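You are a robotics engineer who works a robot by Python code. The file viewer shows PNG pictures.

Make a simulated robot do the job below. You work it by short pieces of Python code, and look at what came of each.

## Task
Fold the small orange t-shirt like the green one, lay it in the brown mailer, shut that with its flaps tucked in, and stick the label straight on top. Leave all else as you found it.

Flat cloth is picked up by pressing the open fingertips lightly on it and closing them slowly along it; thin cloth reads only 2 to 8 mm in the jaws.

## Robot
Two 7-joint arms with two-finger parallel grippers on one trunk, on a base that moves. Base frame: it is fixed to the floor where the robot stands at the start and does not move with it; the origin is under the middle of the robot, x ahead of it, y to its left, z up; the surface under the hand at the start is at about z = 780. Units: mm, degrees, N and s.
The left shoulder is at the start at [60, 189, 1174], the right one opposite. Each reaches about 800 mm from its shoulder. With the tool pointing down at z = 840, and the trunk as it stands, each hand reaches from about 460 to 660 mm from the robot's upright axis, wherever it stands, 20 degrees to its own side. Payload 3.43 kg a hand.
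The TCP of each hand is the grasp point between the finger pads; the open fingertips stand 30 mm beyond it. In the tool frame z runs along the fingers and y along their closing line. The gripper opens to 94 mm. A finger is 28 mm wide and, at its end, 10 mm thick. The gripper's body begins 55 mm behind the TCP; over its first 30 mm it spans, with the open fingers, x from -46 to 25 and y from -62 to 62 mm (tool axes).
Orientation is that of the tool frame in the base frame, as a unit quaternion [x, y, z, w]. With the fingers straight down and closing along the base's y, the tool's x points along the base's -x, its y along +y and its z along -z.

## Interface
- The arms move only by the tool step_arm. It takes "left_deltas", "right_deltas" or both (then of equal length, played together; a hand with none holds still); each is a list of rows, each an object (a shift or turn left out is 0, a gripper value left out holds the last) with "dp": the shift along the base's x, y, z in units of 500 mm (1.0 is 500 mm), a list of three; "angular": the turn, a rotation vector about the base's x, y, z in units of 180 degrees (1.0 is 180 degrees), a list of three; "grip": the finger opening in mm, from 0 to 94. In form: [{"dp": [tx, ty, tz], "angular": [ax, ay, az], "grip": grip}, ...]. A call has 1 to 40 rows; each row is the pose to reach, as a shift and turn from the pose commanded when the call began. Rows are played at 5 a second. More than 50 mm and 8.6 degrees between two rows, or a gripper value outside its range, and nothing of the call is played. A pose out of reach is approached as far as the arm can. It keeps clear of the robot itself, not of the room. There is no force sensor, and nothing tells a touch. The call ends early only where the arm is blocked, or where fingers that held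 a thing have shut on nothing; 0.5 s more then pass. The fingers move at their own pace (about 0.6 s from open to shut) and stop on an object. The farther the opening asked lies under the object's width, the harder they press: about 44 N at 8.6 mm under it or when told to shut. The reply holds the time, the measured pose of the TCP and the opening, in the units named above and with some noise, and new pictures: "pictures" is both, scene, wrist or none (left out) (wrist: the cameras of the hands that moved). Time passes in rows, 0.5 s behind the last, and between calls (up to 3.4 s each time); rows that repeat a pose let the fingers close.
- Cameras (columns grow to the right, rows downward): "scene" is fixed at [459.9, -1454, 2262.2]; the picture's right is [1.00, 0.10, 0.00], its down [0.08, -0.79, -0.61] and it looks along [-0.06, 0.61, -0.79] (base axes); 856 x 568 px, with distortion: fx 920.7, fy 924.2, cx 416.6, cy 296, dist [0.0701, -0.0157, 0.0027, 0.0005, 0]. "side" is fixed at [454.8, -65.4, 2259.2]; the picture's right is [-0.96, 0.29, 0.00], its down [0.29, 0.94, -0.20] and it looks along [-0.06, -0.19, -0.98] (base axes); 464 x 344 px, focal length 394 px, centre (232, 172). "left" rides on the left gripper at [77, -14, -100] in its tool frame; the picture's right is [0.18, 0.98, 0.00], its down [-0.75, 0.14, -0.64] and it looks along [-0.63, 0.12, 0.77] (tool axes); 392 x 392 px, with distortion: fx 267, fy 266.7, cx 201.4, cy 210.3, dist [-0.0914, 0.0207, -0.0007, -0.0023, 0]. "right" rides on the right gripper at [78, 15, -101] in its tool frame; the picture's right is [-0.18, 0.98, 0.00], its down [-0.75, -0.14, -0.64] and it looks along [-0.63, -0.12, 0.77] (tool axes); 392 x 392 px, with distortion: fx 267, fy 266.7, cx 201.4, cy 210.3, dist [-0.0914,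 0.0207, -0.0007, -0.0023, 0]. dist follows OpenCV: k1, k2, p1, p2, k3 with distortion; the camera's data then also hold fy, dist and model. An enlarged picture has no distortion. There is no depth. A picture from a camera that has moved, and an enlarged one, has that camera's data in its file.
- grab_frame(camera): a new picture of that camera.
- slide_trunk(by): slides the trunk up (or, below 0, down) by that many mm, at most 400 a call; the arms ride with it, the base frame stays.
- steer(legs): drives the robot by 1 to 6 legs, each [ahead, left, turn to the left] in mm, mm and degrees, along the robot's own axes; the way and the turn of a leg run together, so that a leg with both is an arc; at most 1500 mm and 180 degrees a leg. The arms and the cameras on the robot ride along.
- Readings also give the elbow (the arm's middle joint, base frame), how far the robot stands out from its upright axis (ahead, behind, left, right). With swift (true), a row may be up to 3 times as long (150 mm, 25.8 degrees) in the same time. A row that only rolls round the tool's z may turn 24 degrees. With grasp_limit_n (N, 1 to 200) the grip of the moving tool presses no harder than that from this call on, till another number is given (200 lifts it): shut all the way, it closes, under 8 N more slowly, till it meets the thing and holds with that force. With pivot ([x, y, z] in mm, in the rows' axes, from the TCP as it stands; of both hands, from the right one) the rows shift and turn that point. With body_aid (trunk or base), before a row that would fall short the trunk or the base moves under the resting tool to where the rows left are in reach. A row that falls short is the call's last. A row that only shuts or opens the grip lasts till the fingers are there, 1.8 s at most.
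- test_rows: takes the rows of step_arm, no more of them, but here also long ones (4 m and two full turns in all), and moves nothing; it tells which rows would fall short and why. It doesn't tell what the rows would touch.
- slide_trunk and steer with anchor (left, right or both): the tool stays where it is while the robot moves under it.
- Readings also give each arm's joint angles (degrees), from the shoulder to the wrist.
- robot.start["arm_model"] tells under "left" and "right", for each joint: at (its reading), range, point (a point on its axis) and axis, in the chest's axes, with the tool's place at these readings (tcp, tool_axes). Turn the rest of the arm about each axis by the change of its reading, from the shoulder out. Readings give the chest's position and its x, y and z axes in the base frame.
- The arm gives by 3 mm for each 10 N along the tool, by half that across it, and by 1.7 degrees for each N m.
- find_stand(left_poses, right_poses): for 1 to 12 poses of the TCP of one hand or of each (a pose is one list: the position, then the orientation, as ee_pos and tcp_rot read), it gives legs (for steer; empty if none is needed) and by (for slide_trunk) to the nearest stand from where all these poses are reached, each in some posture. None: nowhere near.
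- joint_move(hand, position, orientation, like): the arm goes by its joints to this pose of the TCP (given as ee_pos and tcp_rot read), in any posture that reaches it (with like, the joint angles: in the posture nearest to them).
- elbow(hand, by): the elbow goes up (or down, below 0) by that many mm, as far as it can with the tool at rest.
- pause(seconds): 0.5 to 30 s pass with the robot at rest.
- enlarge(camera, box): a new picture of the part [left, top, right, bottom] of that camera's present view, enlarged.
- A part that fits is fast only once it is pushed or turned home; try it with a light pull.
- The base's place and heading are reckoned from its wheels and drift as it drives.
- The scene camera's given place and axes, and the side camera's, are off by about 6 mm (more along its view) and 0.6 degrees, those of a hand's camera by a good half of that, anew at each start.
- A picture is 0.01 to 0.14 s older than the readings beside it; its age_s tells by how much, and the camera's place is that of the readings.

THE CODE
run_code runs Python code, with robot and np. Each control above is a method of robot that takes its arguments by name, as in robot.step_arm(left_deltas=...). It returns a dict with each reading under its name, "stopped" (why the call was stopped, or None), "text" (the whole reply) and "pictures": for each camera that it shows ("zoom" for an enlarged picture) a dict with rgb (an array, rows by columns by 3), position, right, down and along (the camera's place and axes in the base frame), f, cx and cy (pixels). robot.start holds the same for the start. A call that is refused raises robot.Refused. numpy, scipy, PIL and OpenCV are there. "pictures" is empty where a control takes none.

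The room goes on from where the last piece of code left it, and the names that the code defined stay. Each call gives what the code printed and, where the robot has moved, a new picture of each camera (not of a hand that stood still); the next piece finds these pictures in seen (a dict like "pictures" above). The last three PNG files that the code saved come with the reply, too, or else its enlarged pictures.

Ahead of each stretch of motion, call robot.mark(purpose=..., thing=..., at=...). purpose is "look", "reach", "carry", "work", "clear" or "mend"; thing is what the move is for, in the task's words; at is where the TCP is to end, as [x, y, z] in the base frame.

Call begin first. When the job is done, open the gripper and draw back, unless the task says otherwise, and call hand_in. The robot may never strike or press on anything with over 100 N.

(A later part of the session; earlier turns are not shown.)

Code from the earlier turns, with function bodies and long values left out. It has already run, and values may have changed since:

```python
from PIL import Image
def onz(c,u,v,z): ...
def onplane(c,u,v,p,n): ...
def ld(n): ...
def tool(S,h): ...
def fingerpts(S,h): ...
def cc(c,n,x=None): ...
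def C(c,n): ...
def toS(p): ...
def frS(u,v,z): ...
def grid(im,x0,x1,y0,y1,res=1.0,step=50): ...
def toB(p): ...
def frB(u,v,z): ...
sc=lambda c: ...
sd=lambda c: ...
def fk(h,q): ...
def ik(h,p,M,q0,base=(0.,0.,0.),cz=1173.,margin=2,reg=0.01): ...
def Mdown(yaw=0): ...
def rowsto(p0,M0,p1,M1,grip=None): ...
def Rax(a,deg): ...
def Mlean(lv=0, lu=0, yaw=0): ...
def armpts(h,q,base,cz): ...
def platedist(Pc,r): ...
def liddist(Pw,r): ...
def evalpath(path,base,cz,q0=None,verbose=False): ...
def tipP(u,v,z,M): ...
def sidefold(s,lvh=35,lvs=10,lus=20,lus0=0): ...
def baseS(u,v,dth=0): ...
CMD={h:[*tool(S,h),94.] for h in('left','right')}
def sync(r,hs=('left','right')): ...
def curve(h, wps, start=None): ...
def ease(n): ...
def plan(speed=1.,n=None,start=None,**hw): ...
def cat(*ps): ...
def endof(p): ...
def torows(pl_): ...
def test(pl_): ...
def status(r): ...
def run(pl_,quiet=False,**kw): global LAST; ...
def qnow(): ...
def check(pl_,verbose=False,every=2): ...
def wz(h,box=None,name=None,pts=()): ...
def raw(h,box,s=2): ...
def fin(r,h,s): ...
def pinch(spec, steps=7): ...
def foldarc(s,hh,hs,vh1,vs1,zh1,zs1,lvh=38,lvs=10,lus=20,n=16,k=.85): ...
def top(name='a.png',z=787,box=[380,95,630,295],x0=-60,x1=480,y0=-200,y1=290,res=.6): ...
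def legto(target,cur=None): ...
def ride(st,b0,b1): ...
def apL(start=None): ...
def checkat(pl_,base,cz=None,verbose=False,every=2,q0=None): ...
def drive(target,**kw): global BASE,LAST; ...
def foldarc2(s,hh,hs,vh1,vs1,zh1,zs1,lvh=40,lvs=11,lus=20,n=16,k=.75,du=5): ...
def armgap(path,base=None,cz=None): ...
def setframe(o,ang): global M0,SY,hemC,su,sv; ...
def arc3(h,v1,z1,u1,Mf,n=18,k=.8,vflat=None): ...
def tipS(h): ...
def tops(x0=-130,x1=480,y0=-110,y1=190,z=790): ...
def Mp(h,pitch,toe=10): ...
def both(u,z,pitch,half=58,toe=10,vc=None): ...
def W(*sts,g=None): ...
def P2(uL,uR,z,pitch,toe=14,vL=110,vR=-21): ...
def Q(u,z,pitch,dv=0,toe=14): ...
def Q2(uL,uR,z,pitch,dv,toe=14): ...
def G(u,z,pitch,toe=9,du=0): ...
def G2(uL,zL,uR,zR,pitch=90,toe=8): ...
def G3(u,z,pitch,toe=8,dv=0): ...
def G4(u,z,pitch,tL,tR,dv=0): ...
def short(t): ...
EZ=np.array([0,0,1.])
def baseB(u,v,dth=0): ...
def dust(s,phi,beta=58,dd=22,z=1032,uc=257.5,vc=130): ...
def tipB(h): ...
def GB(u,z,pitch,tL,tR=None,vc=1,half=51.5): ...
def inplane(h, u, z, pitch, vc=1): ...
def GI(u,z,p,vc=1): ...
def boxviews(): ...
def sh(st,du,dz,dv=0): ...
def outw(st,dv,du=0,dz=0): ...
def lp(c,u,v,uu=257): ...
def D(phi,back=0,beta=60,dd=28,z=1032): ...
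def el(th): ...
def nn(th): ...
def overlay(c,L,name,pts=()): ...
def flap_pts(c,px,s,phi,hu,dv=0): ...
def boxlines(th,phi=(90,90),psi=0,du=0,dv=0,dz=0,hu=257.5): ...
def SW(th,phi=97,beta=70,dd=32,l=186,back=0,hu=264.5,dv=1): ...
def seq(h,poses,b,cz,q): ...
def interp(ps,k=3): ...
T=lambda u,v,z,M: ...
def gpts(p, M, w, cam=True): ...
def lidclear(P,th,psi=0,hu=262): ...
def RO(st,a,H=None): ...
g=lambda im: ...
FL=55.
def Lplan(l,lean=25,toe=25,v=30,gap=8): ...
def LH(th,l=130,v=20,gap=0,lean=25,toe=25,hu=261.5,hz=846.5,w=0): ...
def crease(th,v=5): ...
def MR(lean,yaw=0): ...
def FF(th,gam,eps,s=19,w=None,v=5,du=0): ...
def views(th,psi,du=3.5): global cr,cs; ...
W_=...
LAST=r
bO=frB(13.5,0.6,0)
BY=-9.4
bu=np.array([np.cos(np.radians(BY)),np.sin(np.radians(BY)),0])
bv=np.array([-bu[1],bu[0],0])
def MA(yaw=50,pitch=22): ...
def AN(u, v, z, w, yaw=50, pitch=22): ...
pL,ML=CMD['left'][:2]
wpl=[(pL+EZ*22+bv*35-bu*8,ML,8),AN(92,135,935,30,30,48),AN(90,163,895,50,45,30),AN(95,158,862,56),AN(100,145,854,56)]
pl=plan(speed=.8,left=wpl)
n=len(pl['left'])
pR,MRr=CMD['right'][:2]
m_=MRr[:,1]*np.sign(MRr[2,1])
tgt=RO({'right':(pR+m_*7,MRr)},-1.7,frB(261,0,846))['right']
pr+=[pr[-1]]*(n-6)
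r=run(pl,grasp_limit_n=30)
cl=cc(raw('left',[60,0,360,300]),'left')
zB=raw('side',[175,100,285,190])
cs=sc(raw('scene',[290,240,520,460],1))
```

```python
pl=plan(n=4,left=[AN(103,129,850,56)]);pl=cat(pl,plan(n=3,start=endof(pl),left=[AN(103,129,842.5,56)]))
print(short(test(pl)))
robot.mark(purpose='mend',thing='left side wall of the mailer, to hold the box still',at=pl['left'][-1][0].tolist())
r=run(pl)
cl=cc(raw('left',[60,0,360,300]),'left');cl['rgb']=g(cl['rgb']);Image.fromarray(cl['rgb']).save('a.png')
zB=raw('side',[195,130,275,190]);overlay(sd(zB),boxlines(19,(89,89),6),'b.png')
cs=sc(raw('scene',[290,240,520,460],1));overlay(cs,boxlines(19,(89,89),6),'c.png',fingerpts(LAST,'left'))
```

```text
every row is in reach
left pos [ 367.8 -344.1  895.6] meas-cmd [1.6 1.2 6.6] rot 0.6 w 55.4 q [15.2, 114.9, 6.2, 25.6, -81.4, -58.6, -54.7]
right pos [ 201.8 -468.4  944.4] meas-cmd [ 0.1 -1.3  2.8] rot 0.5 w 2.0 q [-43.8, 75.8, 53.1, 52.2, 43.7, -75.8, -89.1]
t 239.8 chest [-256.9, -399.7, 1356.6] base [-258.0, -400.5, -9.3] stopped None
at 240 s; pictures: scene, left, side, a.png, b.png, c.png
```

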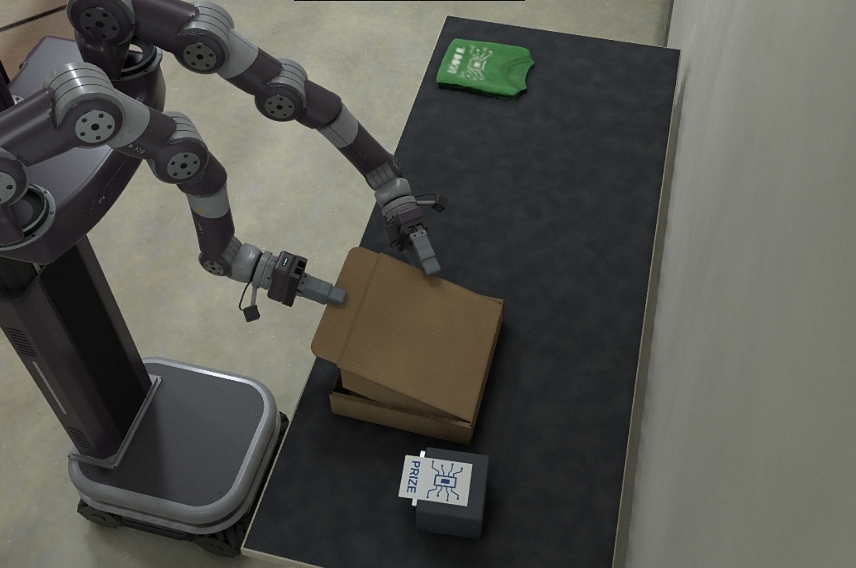

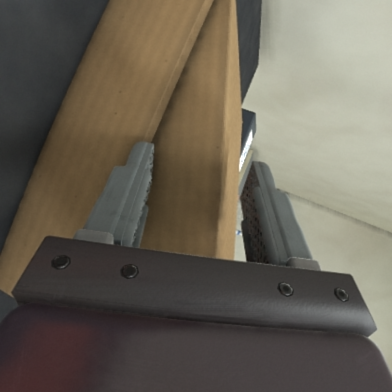

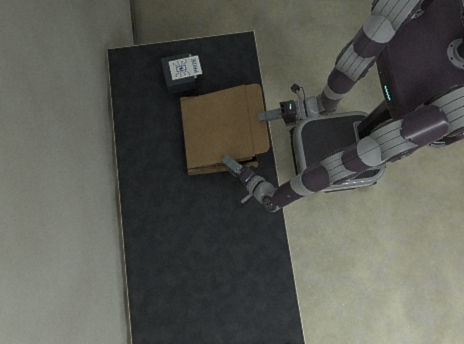

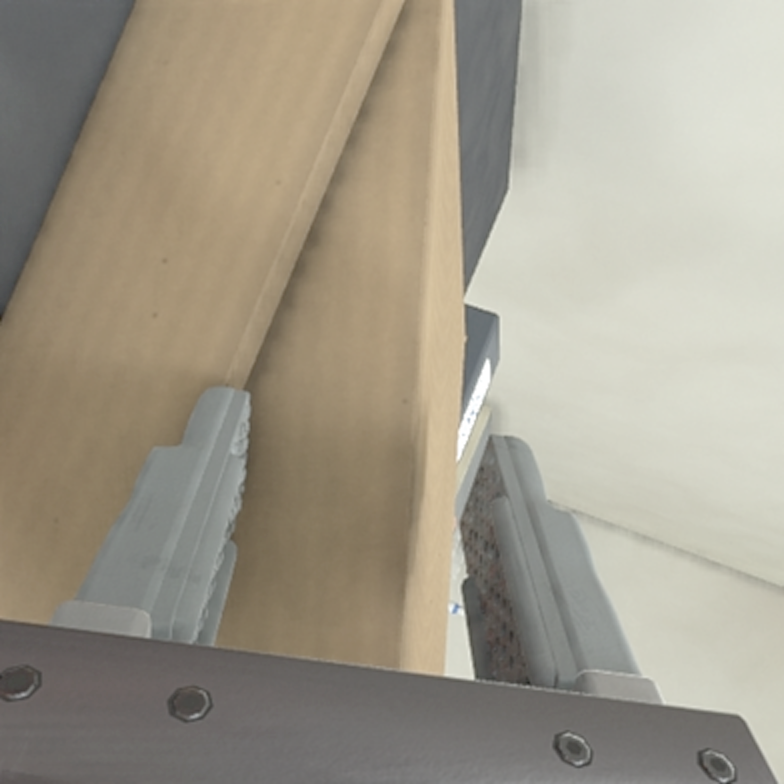

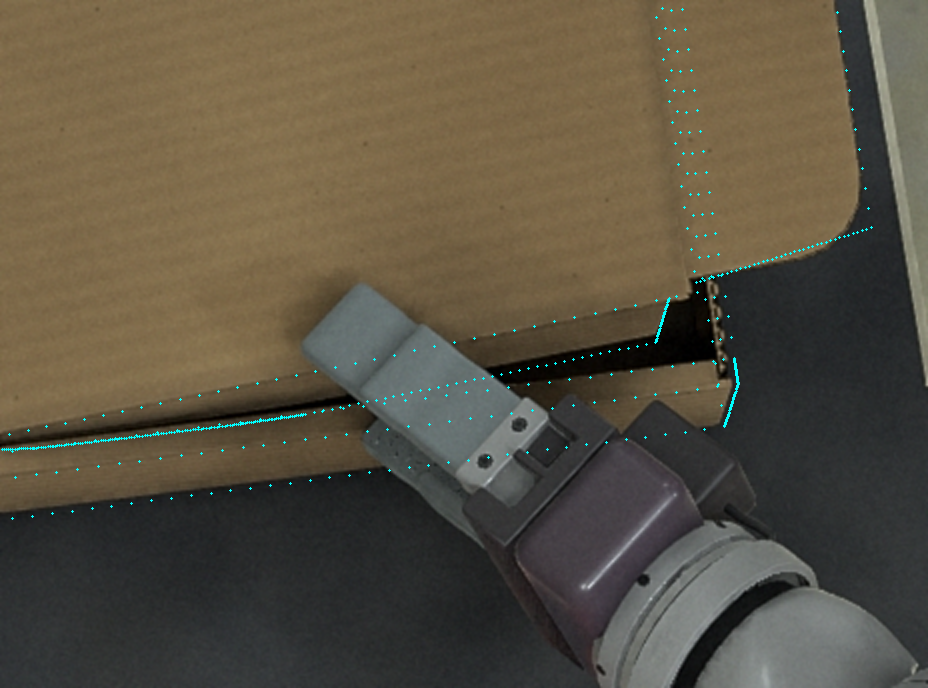

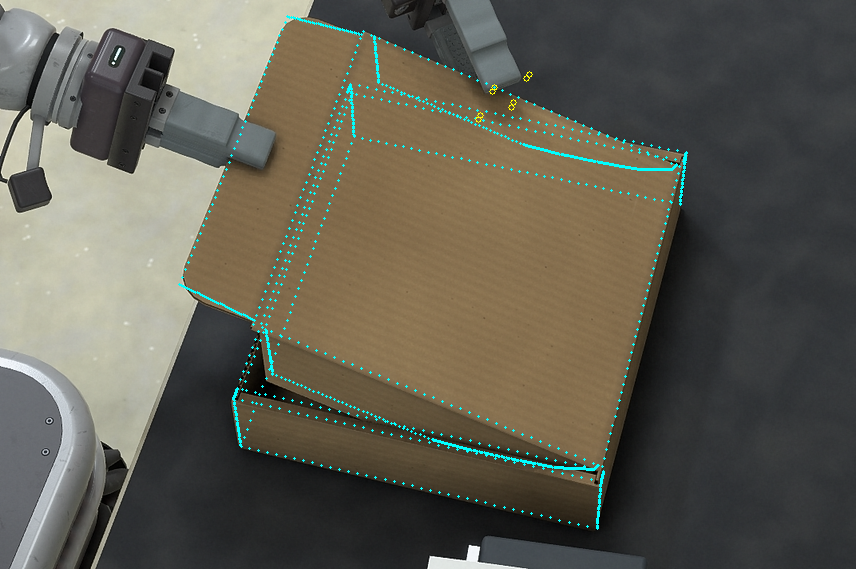

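```python
cs=sc(raw('scene',[290,240,520,460],2));Image.fromarray(cs['rgb']).save('c.png')
cr=cc(raw('right',[92,0,392,300]),'right');cr['rgb']=g(cr['rgb']);overlay(cr,boxlines(19,(89,89),6,du=3.5),'a.png',fingerpts(LAST,'right'))
```

```text
at 240 s; pictures: c.png, a.png
```

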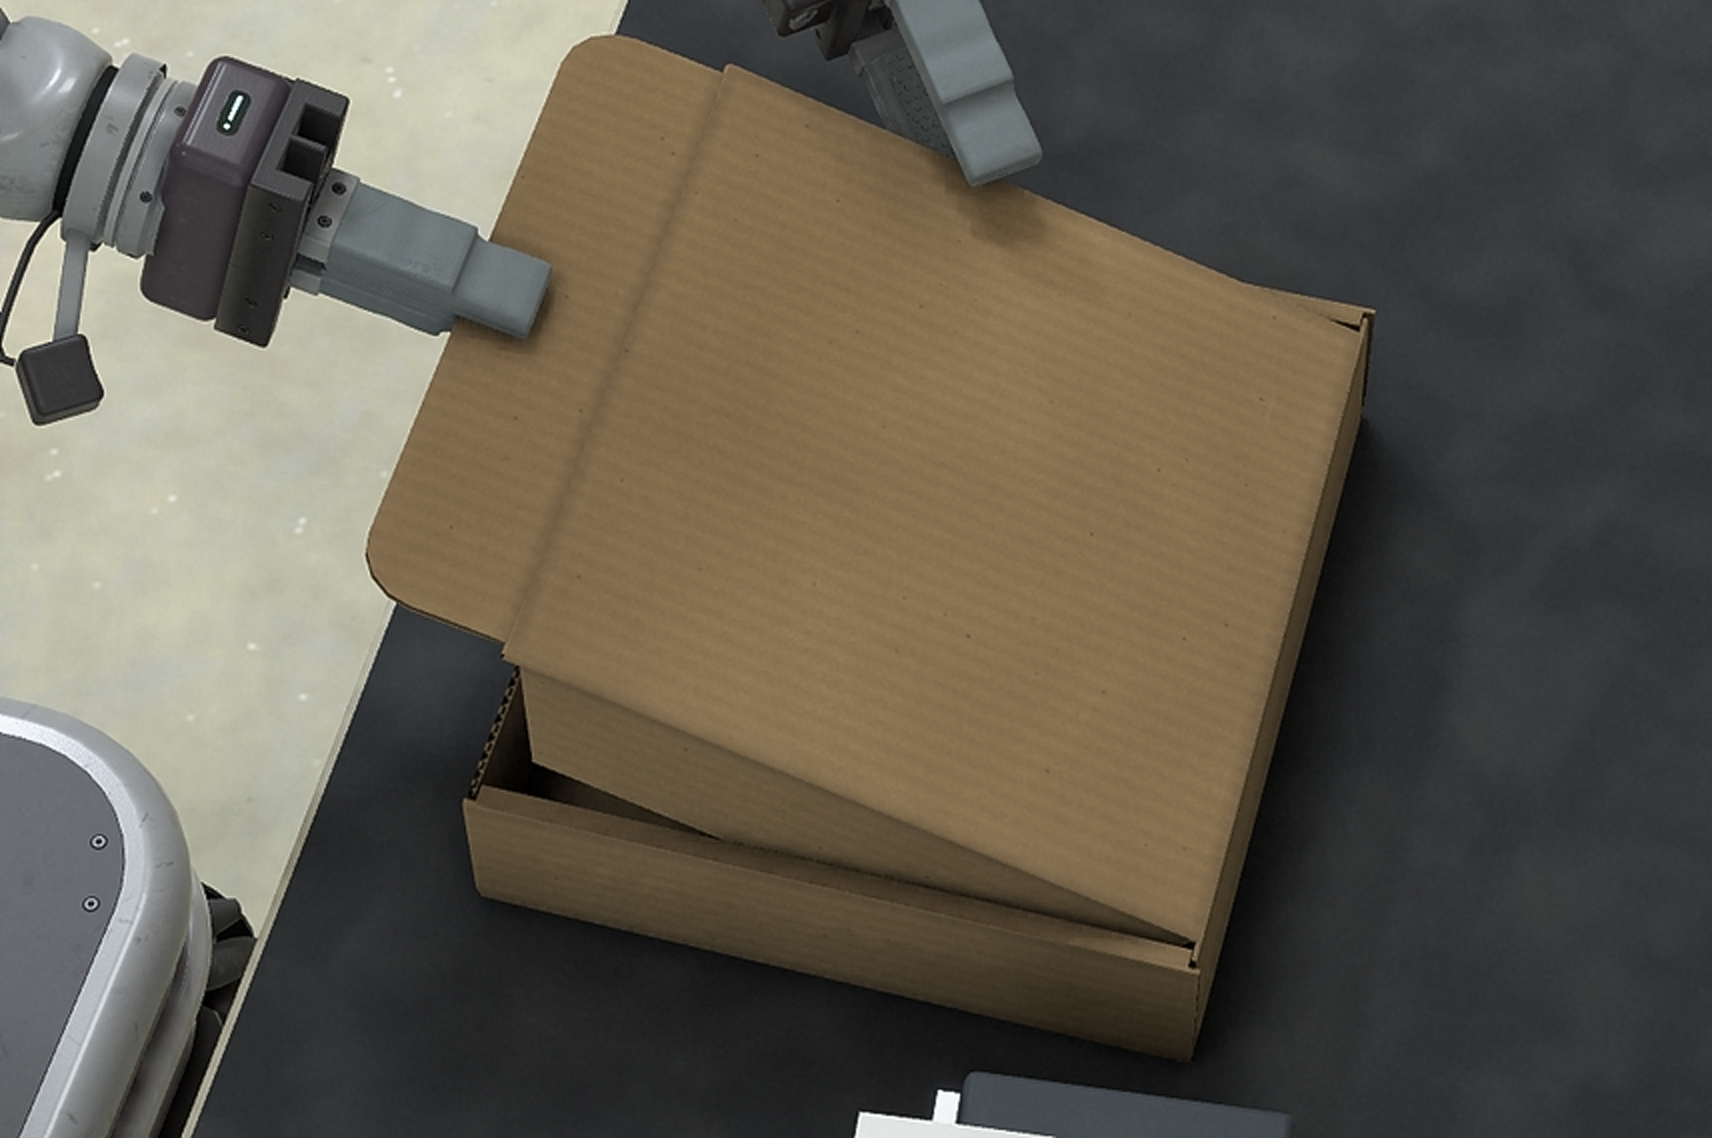

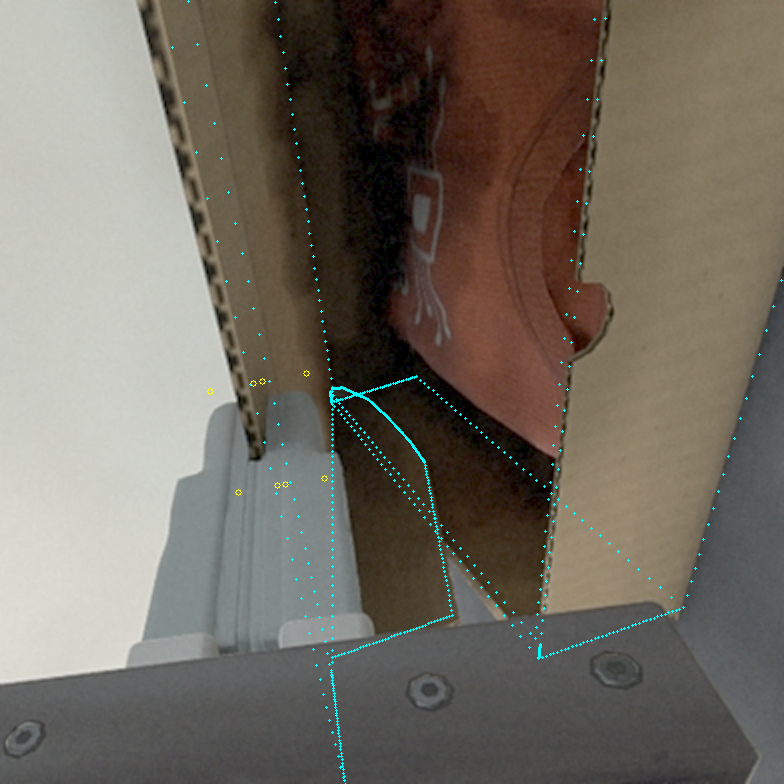

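```python
W_=[toB(onz(cs,u,v,z)).round(1) for u,v,z in[(463,800,847.5),(1199,969,847.5),(478,894,782),(1190,1061,782),(1376,311,847.5)]];print(W_)
print('crease R',toB(onplane(cs,502,654,frB(0,-134,0),bv)).round(1),'L',toB(onplane(cs,728,64,frB(0,131,0),bv)).round(1))
print('right tip',toB(onplane(cs,540,290,frB(0,4-0,0),bv)).round(1),toB(LAST['right_ee_pos']+30*tool(LAST,'right')[1][:,2]))
```

```text
[array([  -0.8, -145.3,  847.5]), array([ 259.1, -145.8,  847.5]), array([  -1. , -144.5,  782. ]), array([ 258.7, -145.5,  782. ]), array([261.7, 141. , 847.5])]
crease R [  16.  -134.   929.4] L [ 17.4 131.  928.3]
right tip [-13.3   4.  943.7] [-10.5   2.9 936.6]
at 240 s; pictures: none, as the robot has not moved
```

```python
bO=frB(0,-2,0);BY=-9.7
bu=np.array([np.cos(np.radians(BY)),np.sin(np.radians(BY)),0]);bv=np.array([-bu[1],bu[0],0])
hemC=bO.copy();su=bu.copy();sv=bv.copy();SY=BY
HU,HZT=262.,844.5
def mvec(eps): return np.sin(np.radians(eps))*bu+np.cos(np.radians(eps))*EZ
def PB(u,z,eps,w,v=15):
    M=MR(90-eps);return frB(u,v,z)+mvec(eps)*(10+w/2)-30*M[:,2],M,w
def CS(th,gam,eps=40,r=39,w=36,v=15,du=0,dz=0):
    m=mvec(eps);o=-nn(gam);Pb=crease(th,v)+bu*du+EZ*dz+el(gam)*r+o*1.75+o*max(0,-9*(m@o))
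    b=toB(Pb);return PB(b[0],b[2],eps,w,v)
pR,MRr=CMD['right'][:2]
p0={'right':[[pR,MRr,14.]]}
pa=plan(speed=.6,start=endof(p0),right=[(pR-MRr[:,2]*38,MRr,16),PB(-47,953,28,30,10),PB(-22,951,40,36),CS(18.6,18)])
pb={'right':[list(CS(18.6,gm)) for gm in np.linspace(18,-46,10)[1:]]}
pl=cat(p0,pa,pb);n=len(pl['right'])
pl['left']=[[CMD['left'][0]+EZ*1.2,CMD['left'][1],CMD['left'][2]]]*n
print(n,short(test(pl)))
print([round(min(abs(x).min() for x in lidclear(gpts(p,M,w),18.6,hu=262))) for p,M,w in pl['right']])
print(check(pl))
```

```text
20 every row is in reach
[2, 2, 2, 16, 17, 18, 15, 8, 9, 5, 0, 1, 0, 1, 2, 3, 7, 10, 9, 7]
{'e': 0, 'plate': 34, 'arms': 97, 'lid': 126}
at 240 s; pictures: scene, side
```

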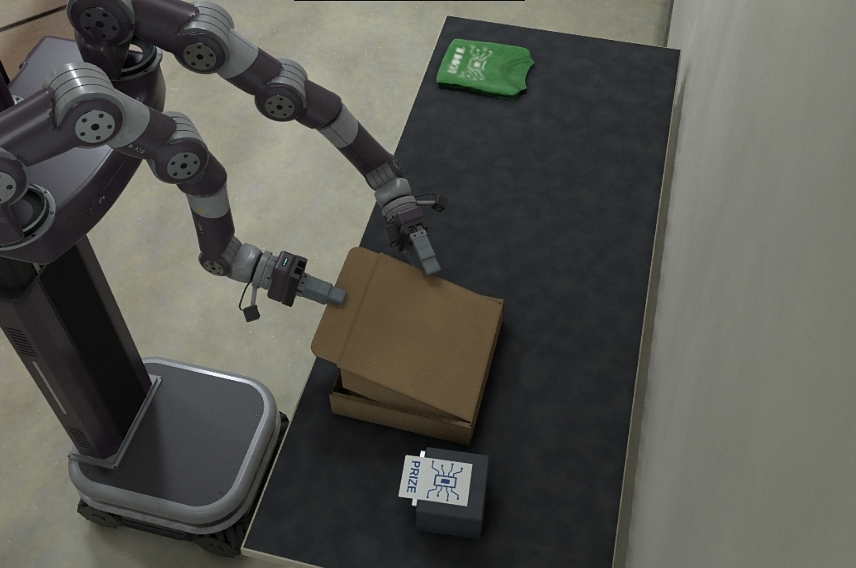

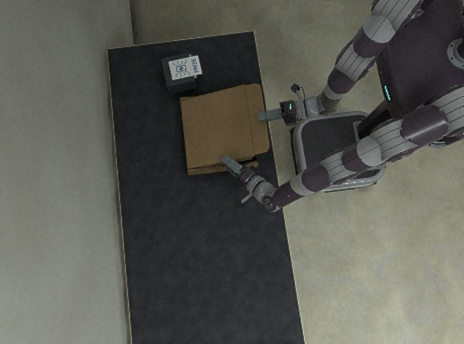

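```python
pa=plan(speed=.6,start=endof(p0),right=[(pR-MRr[:,2]*38,MRr,16),PB(-45,956,34,36,12)])
pl=cat(p0,pa);n=len(pl['right'])
pl['left']=[[CMD['left'][0]+EZ*1.2,CMD['left'][1],CMD['left'][2]]]*n
robot.mark(purpose='mend',thing='front flap of the mailer lid',at=CS(18.6,18)[0].tolist())
r=run(pl)
views(18.6,0)
```

```text
left pos [ 367.4 -344.4  896. ] meas-cmd [1.2 0.9 5.8] rot 0.7 w 55.8 q [15.1, 114.4, 6.6, 25.9, -81.2, -58.6, -54.9]
right pos [ 188.3 -459.3  998.8] meas-cmd [-0.2 -0.5  2.8] rot 0.5 w 35.0 q [-43.0, 49.3, 56.0, 74.4, 43.6, -55.4, -90.3]
t 242.1 chest [-256.9, -399.3, 1356.5] base [-258.0, -400.5, -9.3] stopped None
at 242 s; pictures: scene, right, side, c.png, a.png
```

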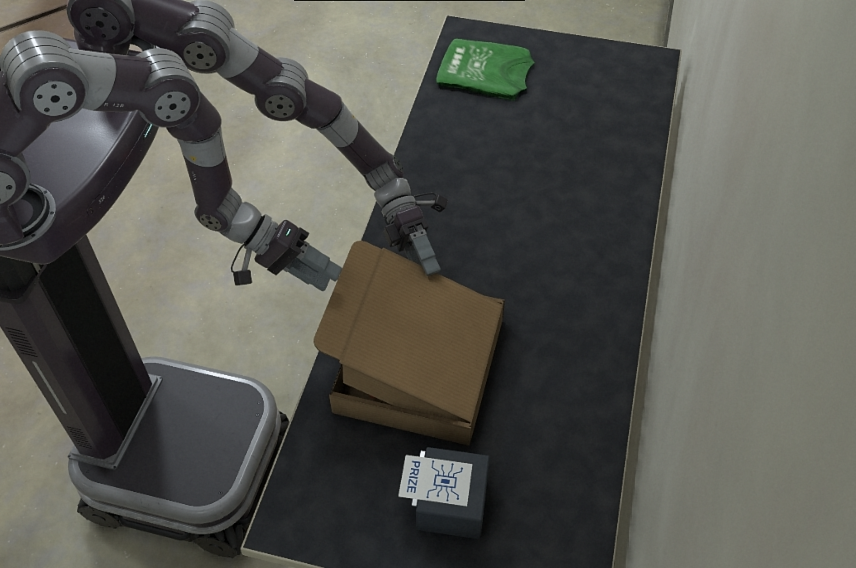

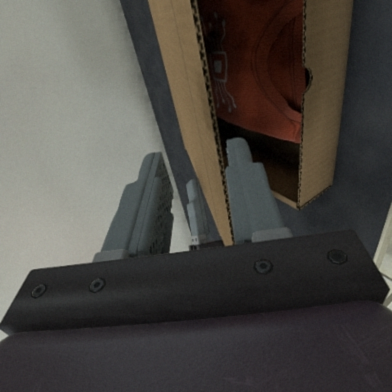

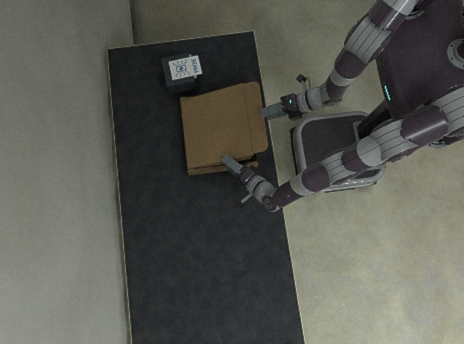

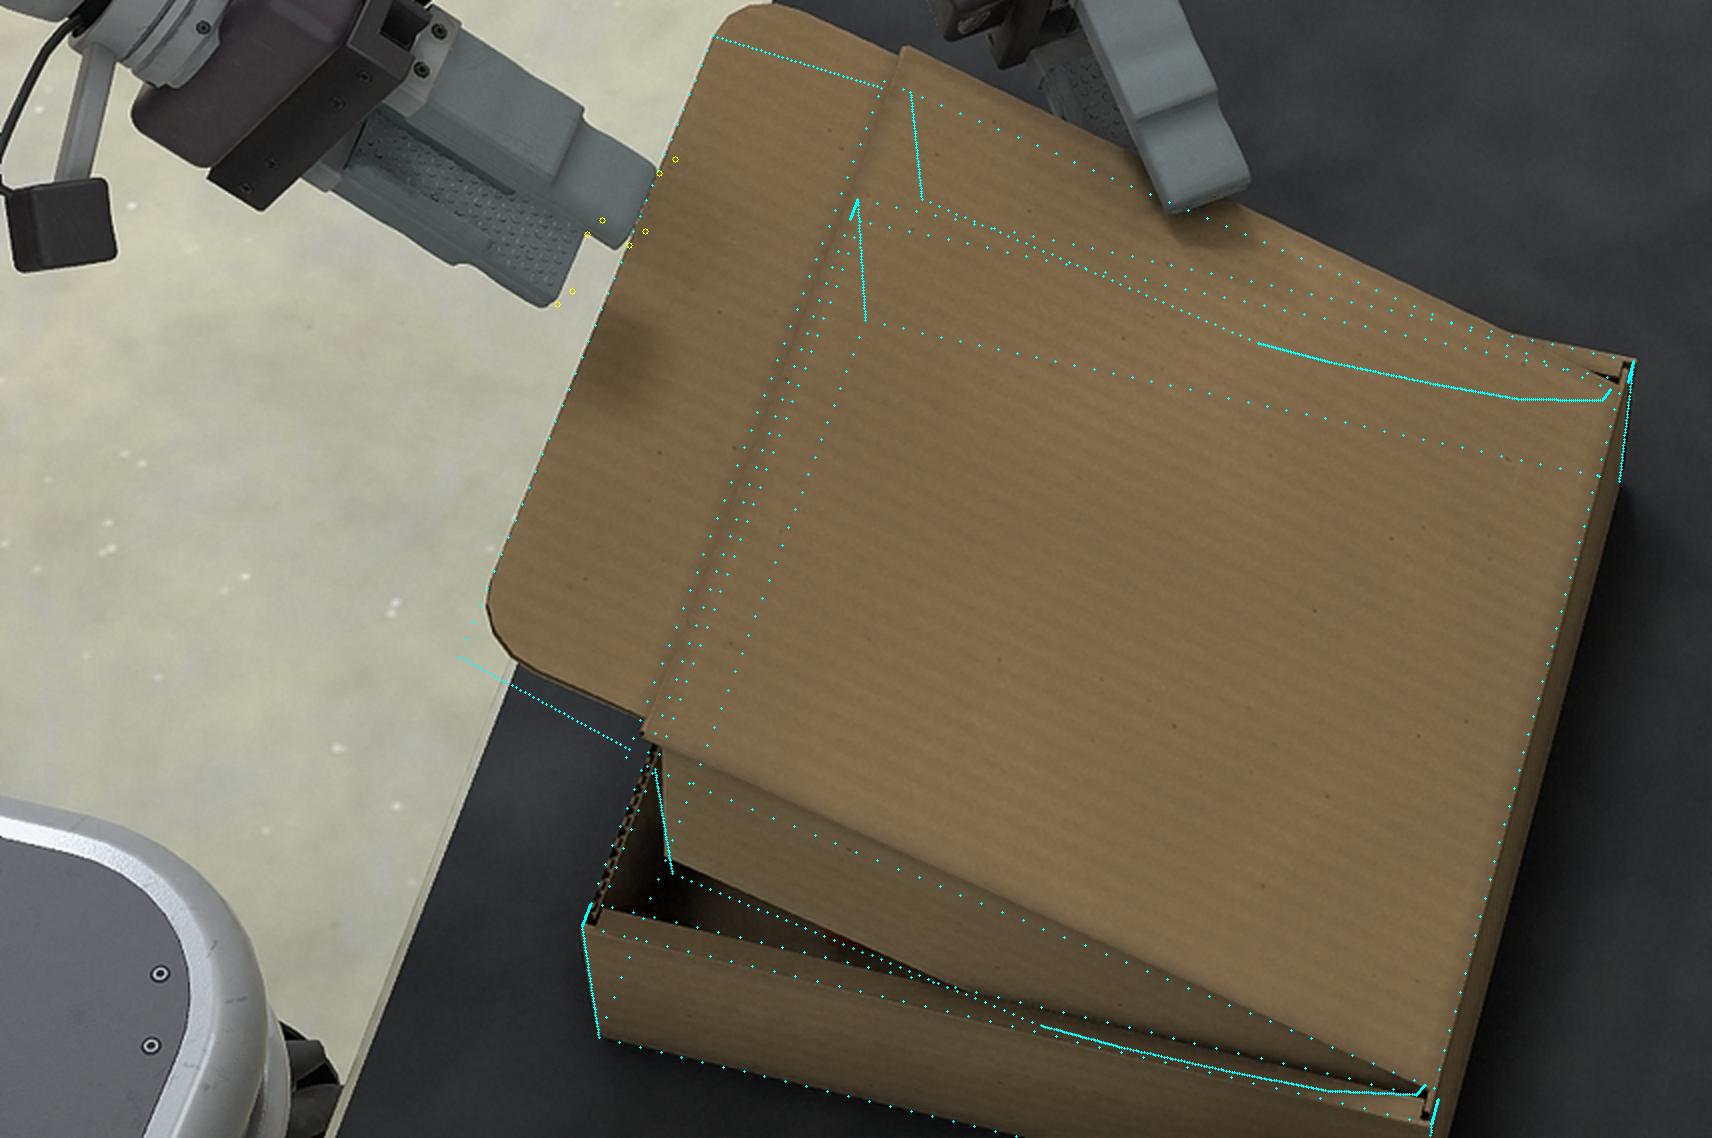

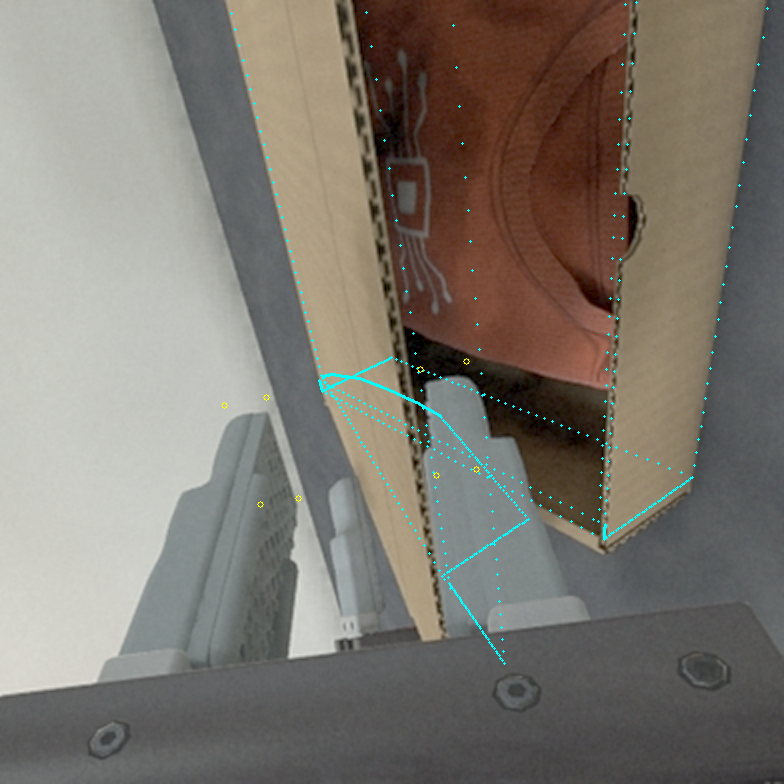

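```python
cl=cc(raw('left',[100,60,300,260]),'left');cl['rgb']=g(cl['rgb']);Image.fromarray(cl['rgb']).save('a.png')
zB=raw('side',[195,130,275,190]);overlay(sd(zB),boxlines(23,(89,89),0),'b.png')
print('crease R',toB(onplane(cs,643,733,frB(0,-132.5,0),bv)).round(1),'L',toB(onplane(cs,903,46,frB(0,133,0),bv)).round(1))
overlay(cr,boxlines(22.6,(89,89),2,du=3.5),'c.png',fingerpts(LAST,'right'))
```

```text
crease R [  22.9 -132.5  945. ] L [ 22.1 133.  943.6]
at 242 s; pictures: a.png, b.png, c.png
```

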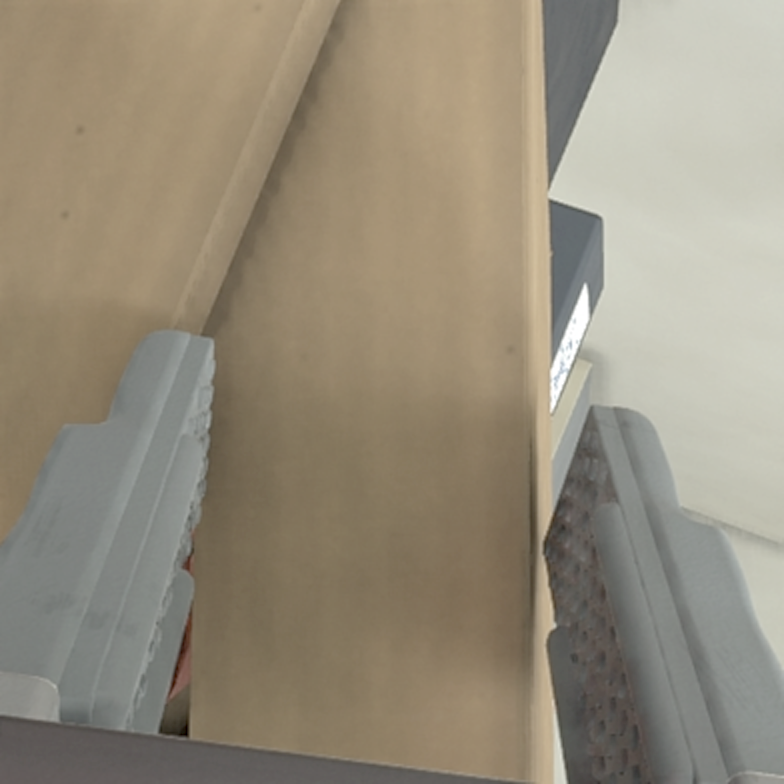

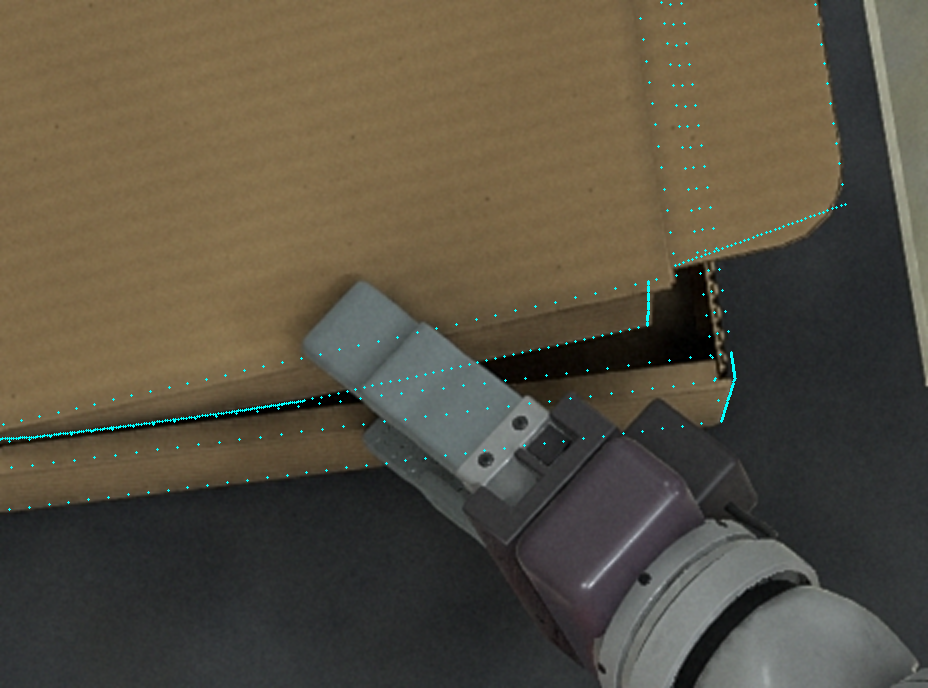

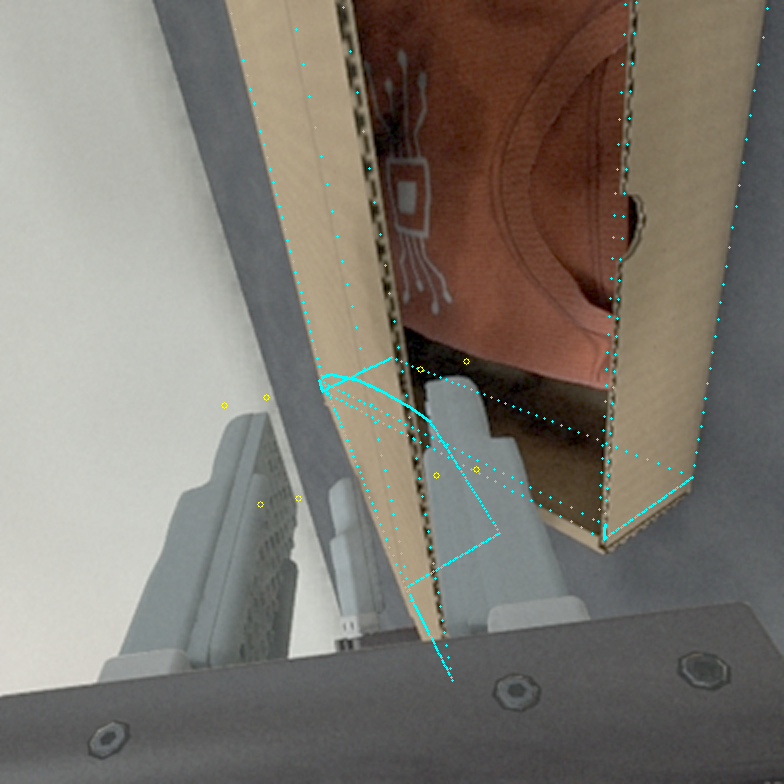

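```python
pa=plan(speed=.5,right=[PB(-36,970,38,36,14),PB(-23,969,40,36),CS(22.5,20,r=49)])
gs=np.linspace(20,-45,11)[1:]
pb={'right':[list(CS(np.interp(gm,[-45,0,20],[20.5,21,22.5]),gm,r=np.interp(gm,[-45,20],[42,49]))) for gm in gs]}
pl=cat(pa,pb);print(len(pl['right']),short(test(pl)))
robot.mark(purpose='work',thing='front flap of the mailer lid',at=pl['right'][-1][0].tolist())
r=run(pl)
views(20.5,65.5)
```

```text
15 every row is in reach
left pos [ 367.9 -343.   895.9] meas-cmd [1.7 2.3 5.7] rot 0.5 w 55.8 q [15.2, 114.1, 6.9, 26.1, -81.2, -58.5, -55.1]
right pos [ 229.7 -463.3  949.1] meas-cmd [-0.2 -0.5  3. ] rot 0.7 w 35.0 q [-37.0, 61.4, 47.9, 64.0, 41.4, -44.2, -95.9]
t 245.3 chest [-256.7, -399.0, 1356.4] base [-258.0, -400.5, -9.3] stopped None
at 245 s; pictures: scene, right, side, c.png, a.png
```

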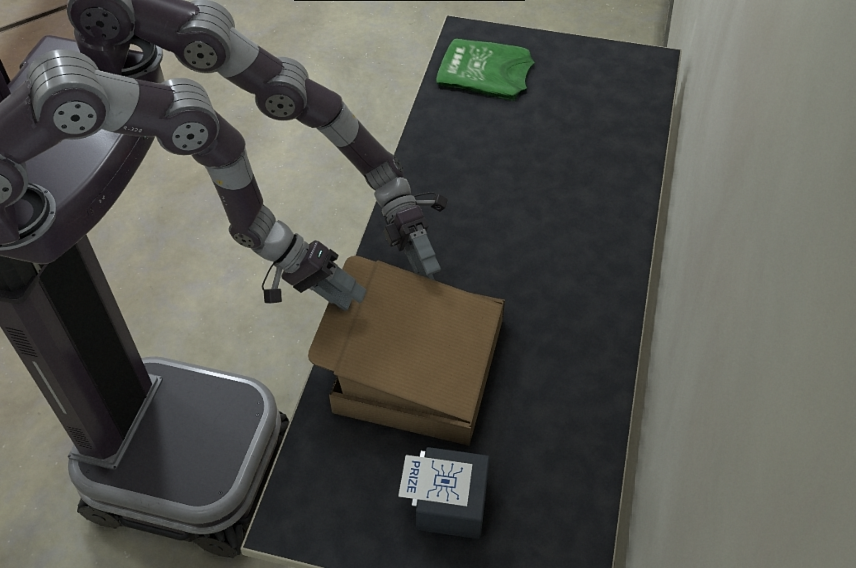

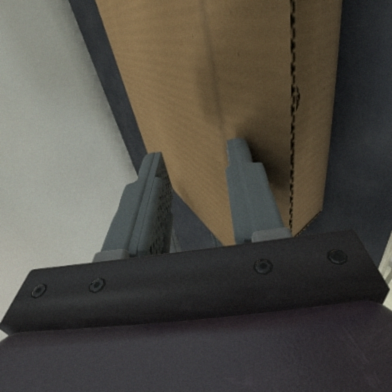

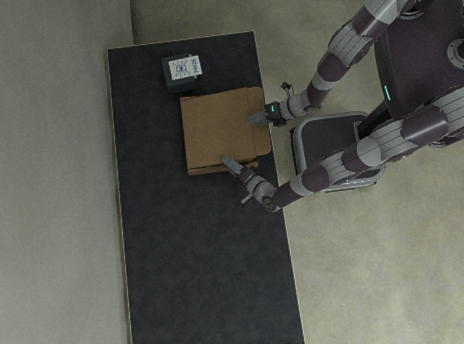

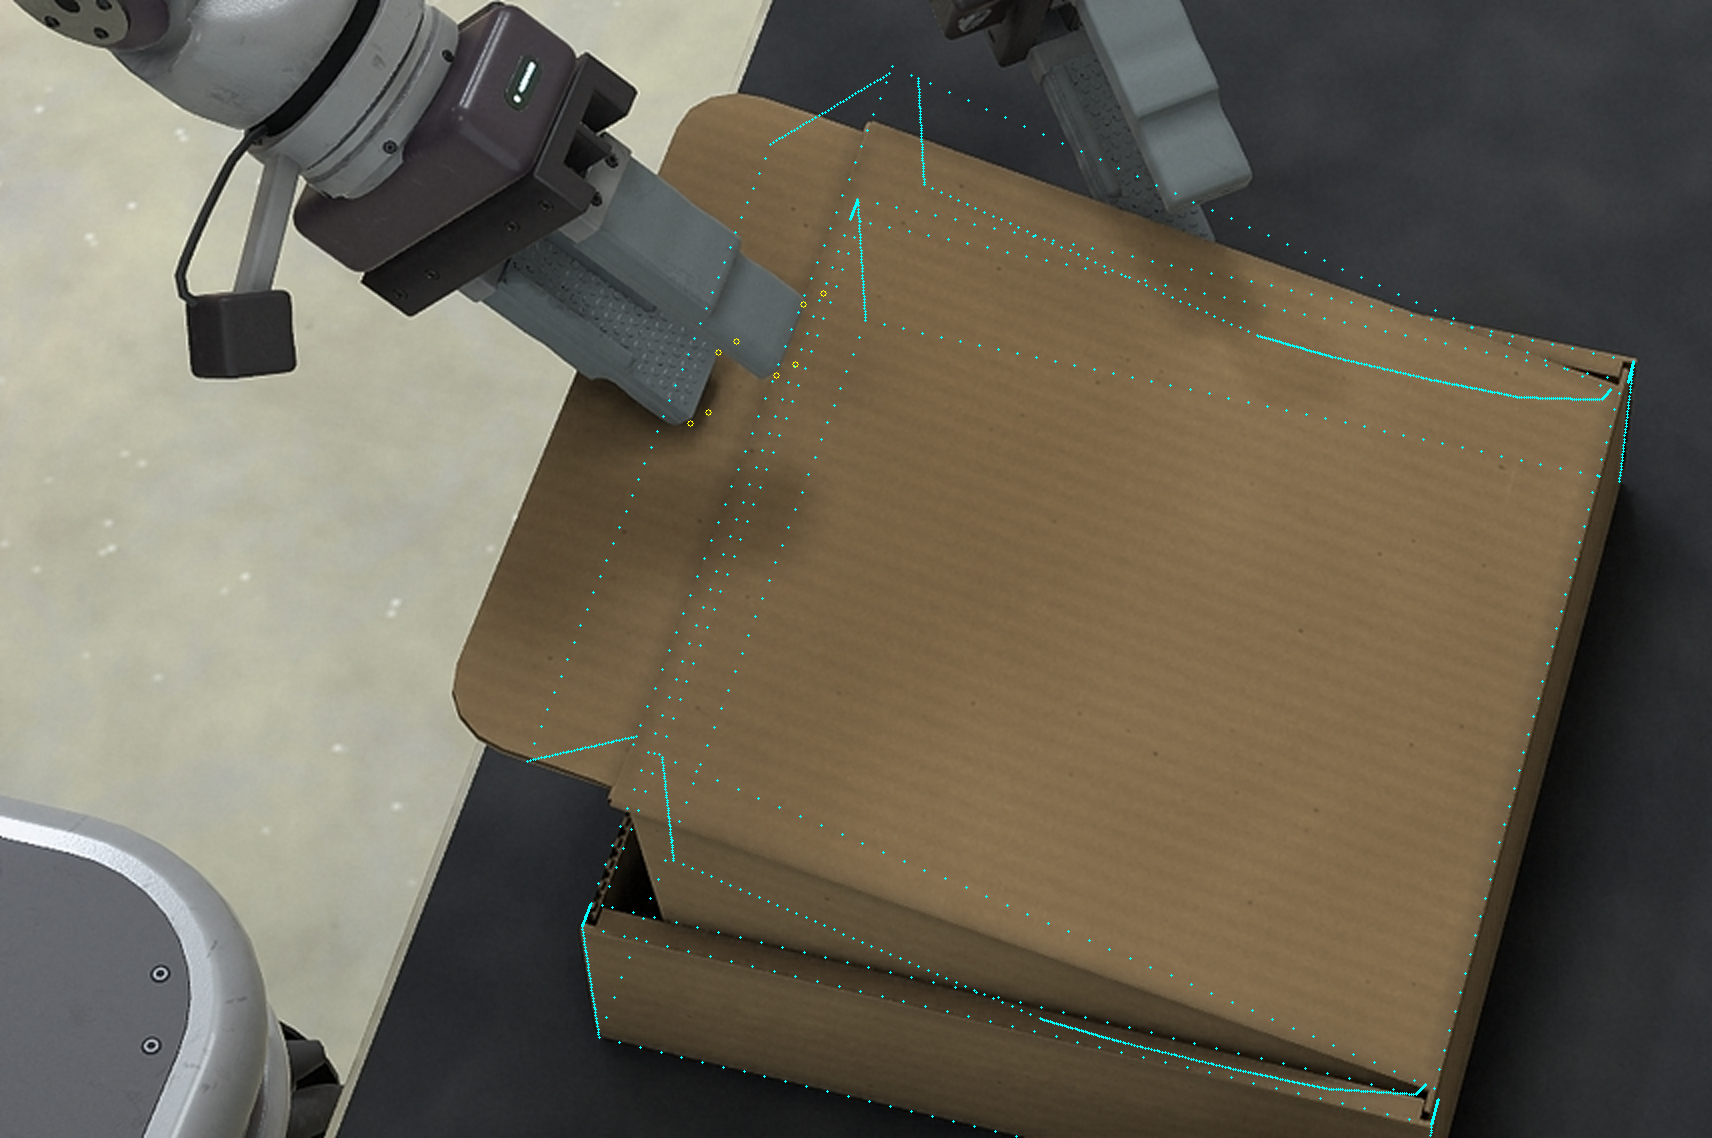

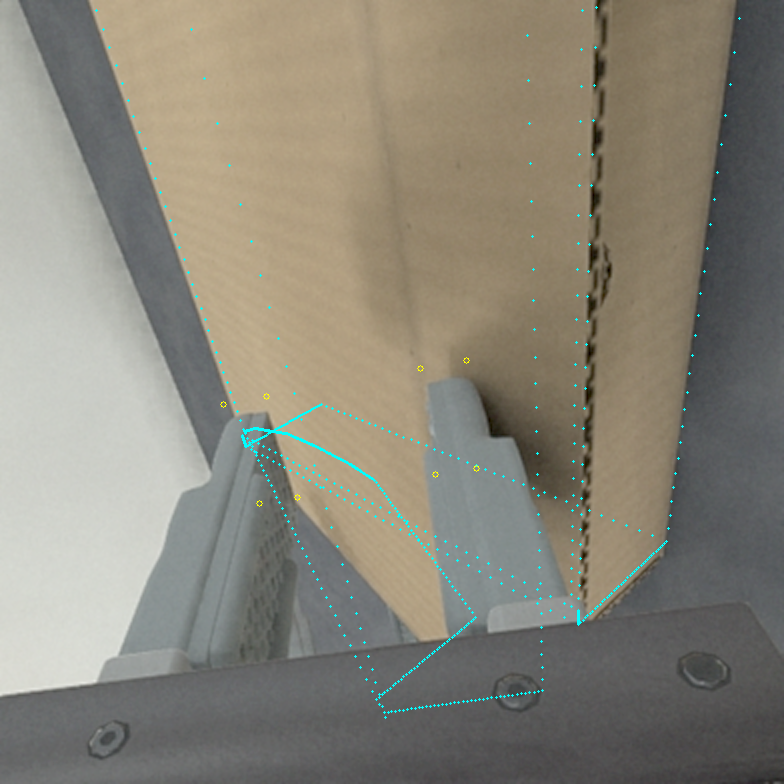

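```python
def EF(u,z,eps,w=0,v=15):
    M=MR(90-eps);return frB(u,v,z)-30*M[:,2],M,w
tip=toB(crease(22.5,15)+el(21)*FL);print(tip)
t28=MR(62)[:,2];st=crease(22.5,15)+el(21)*FL-t28*7;sb=toB(st)
pl=plan(speed=.6,right=[PB(-14,950,38,30),PB(-28,972,34,14),EF(-42,972,30,0),EF(sb[0],sb[2],28,0)])
print(len(pl['right']),short(test(pl)))
robot.mark(purpose='mend',thing='edge of the front flap of the mailer lid',at=pl['right'][-1][0].tolist())
r=run(pl)
views(22.5,1.5)
Image.fromarray(g(raw('right',[130,80,270,220])['rgb'])).save('b.png')
```

```text
[-24.9  15.  961.8]
7 every row is in reach
left pos [ 367.4 -343.6  895.9] meas-cmd [1.2 1.7 5.7] rot 0.6 w 55.8 q [15.2, 114.2, 6.8, 26.0, -81.2, -58.5, -55.0]
right pos [ 185.3 -455.8  982.1] meas-cmd [-0.4 -0.5  2.9] rot 0.4 w 0.0 q [-45.2, 56.5, 55.8, 69.5, 44.7, -63.0, -88.5]
t 247.1 chest [-256.8, -399.4, 1356.4] base [-258.0, -400.5, -9.3] stopped None
at 247 s; pictures: scene, right, side, c.png, a.png, b.png
```

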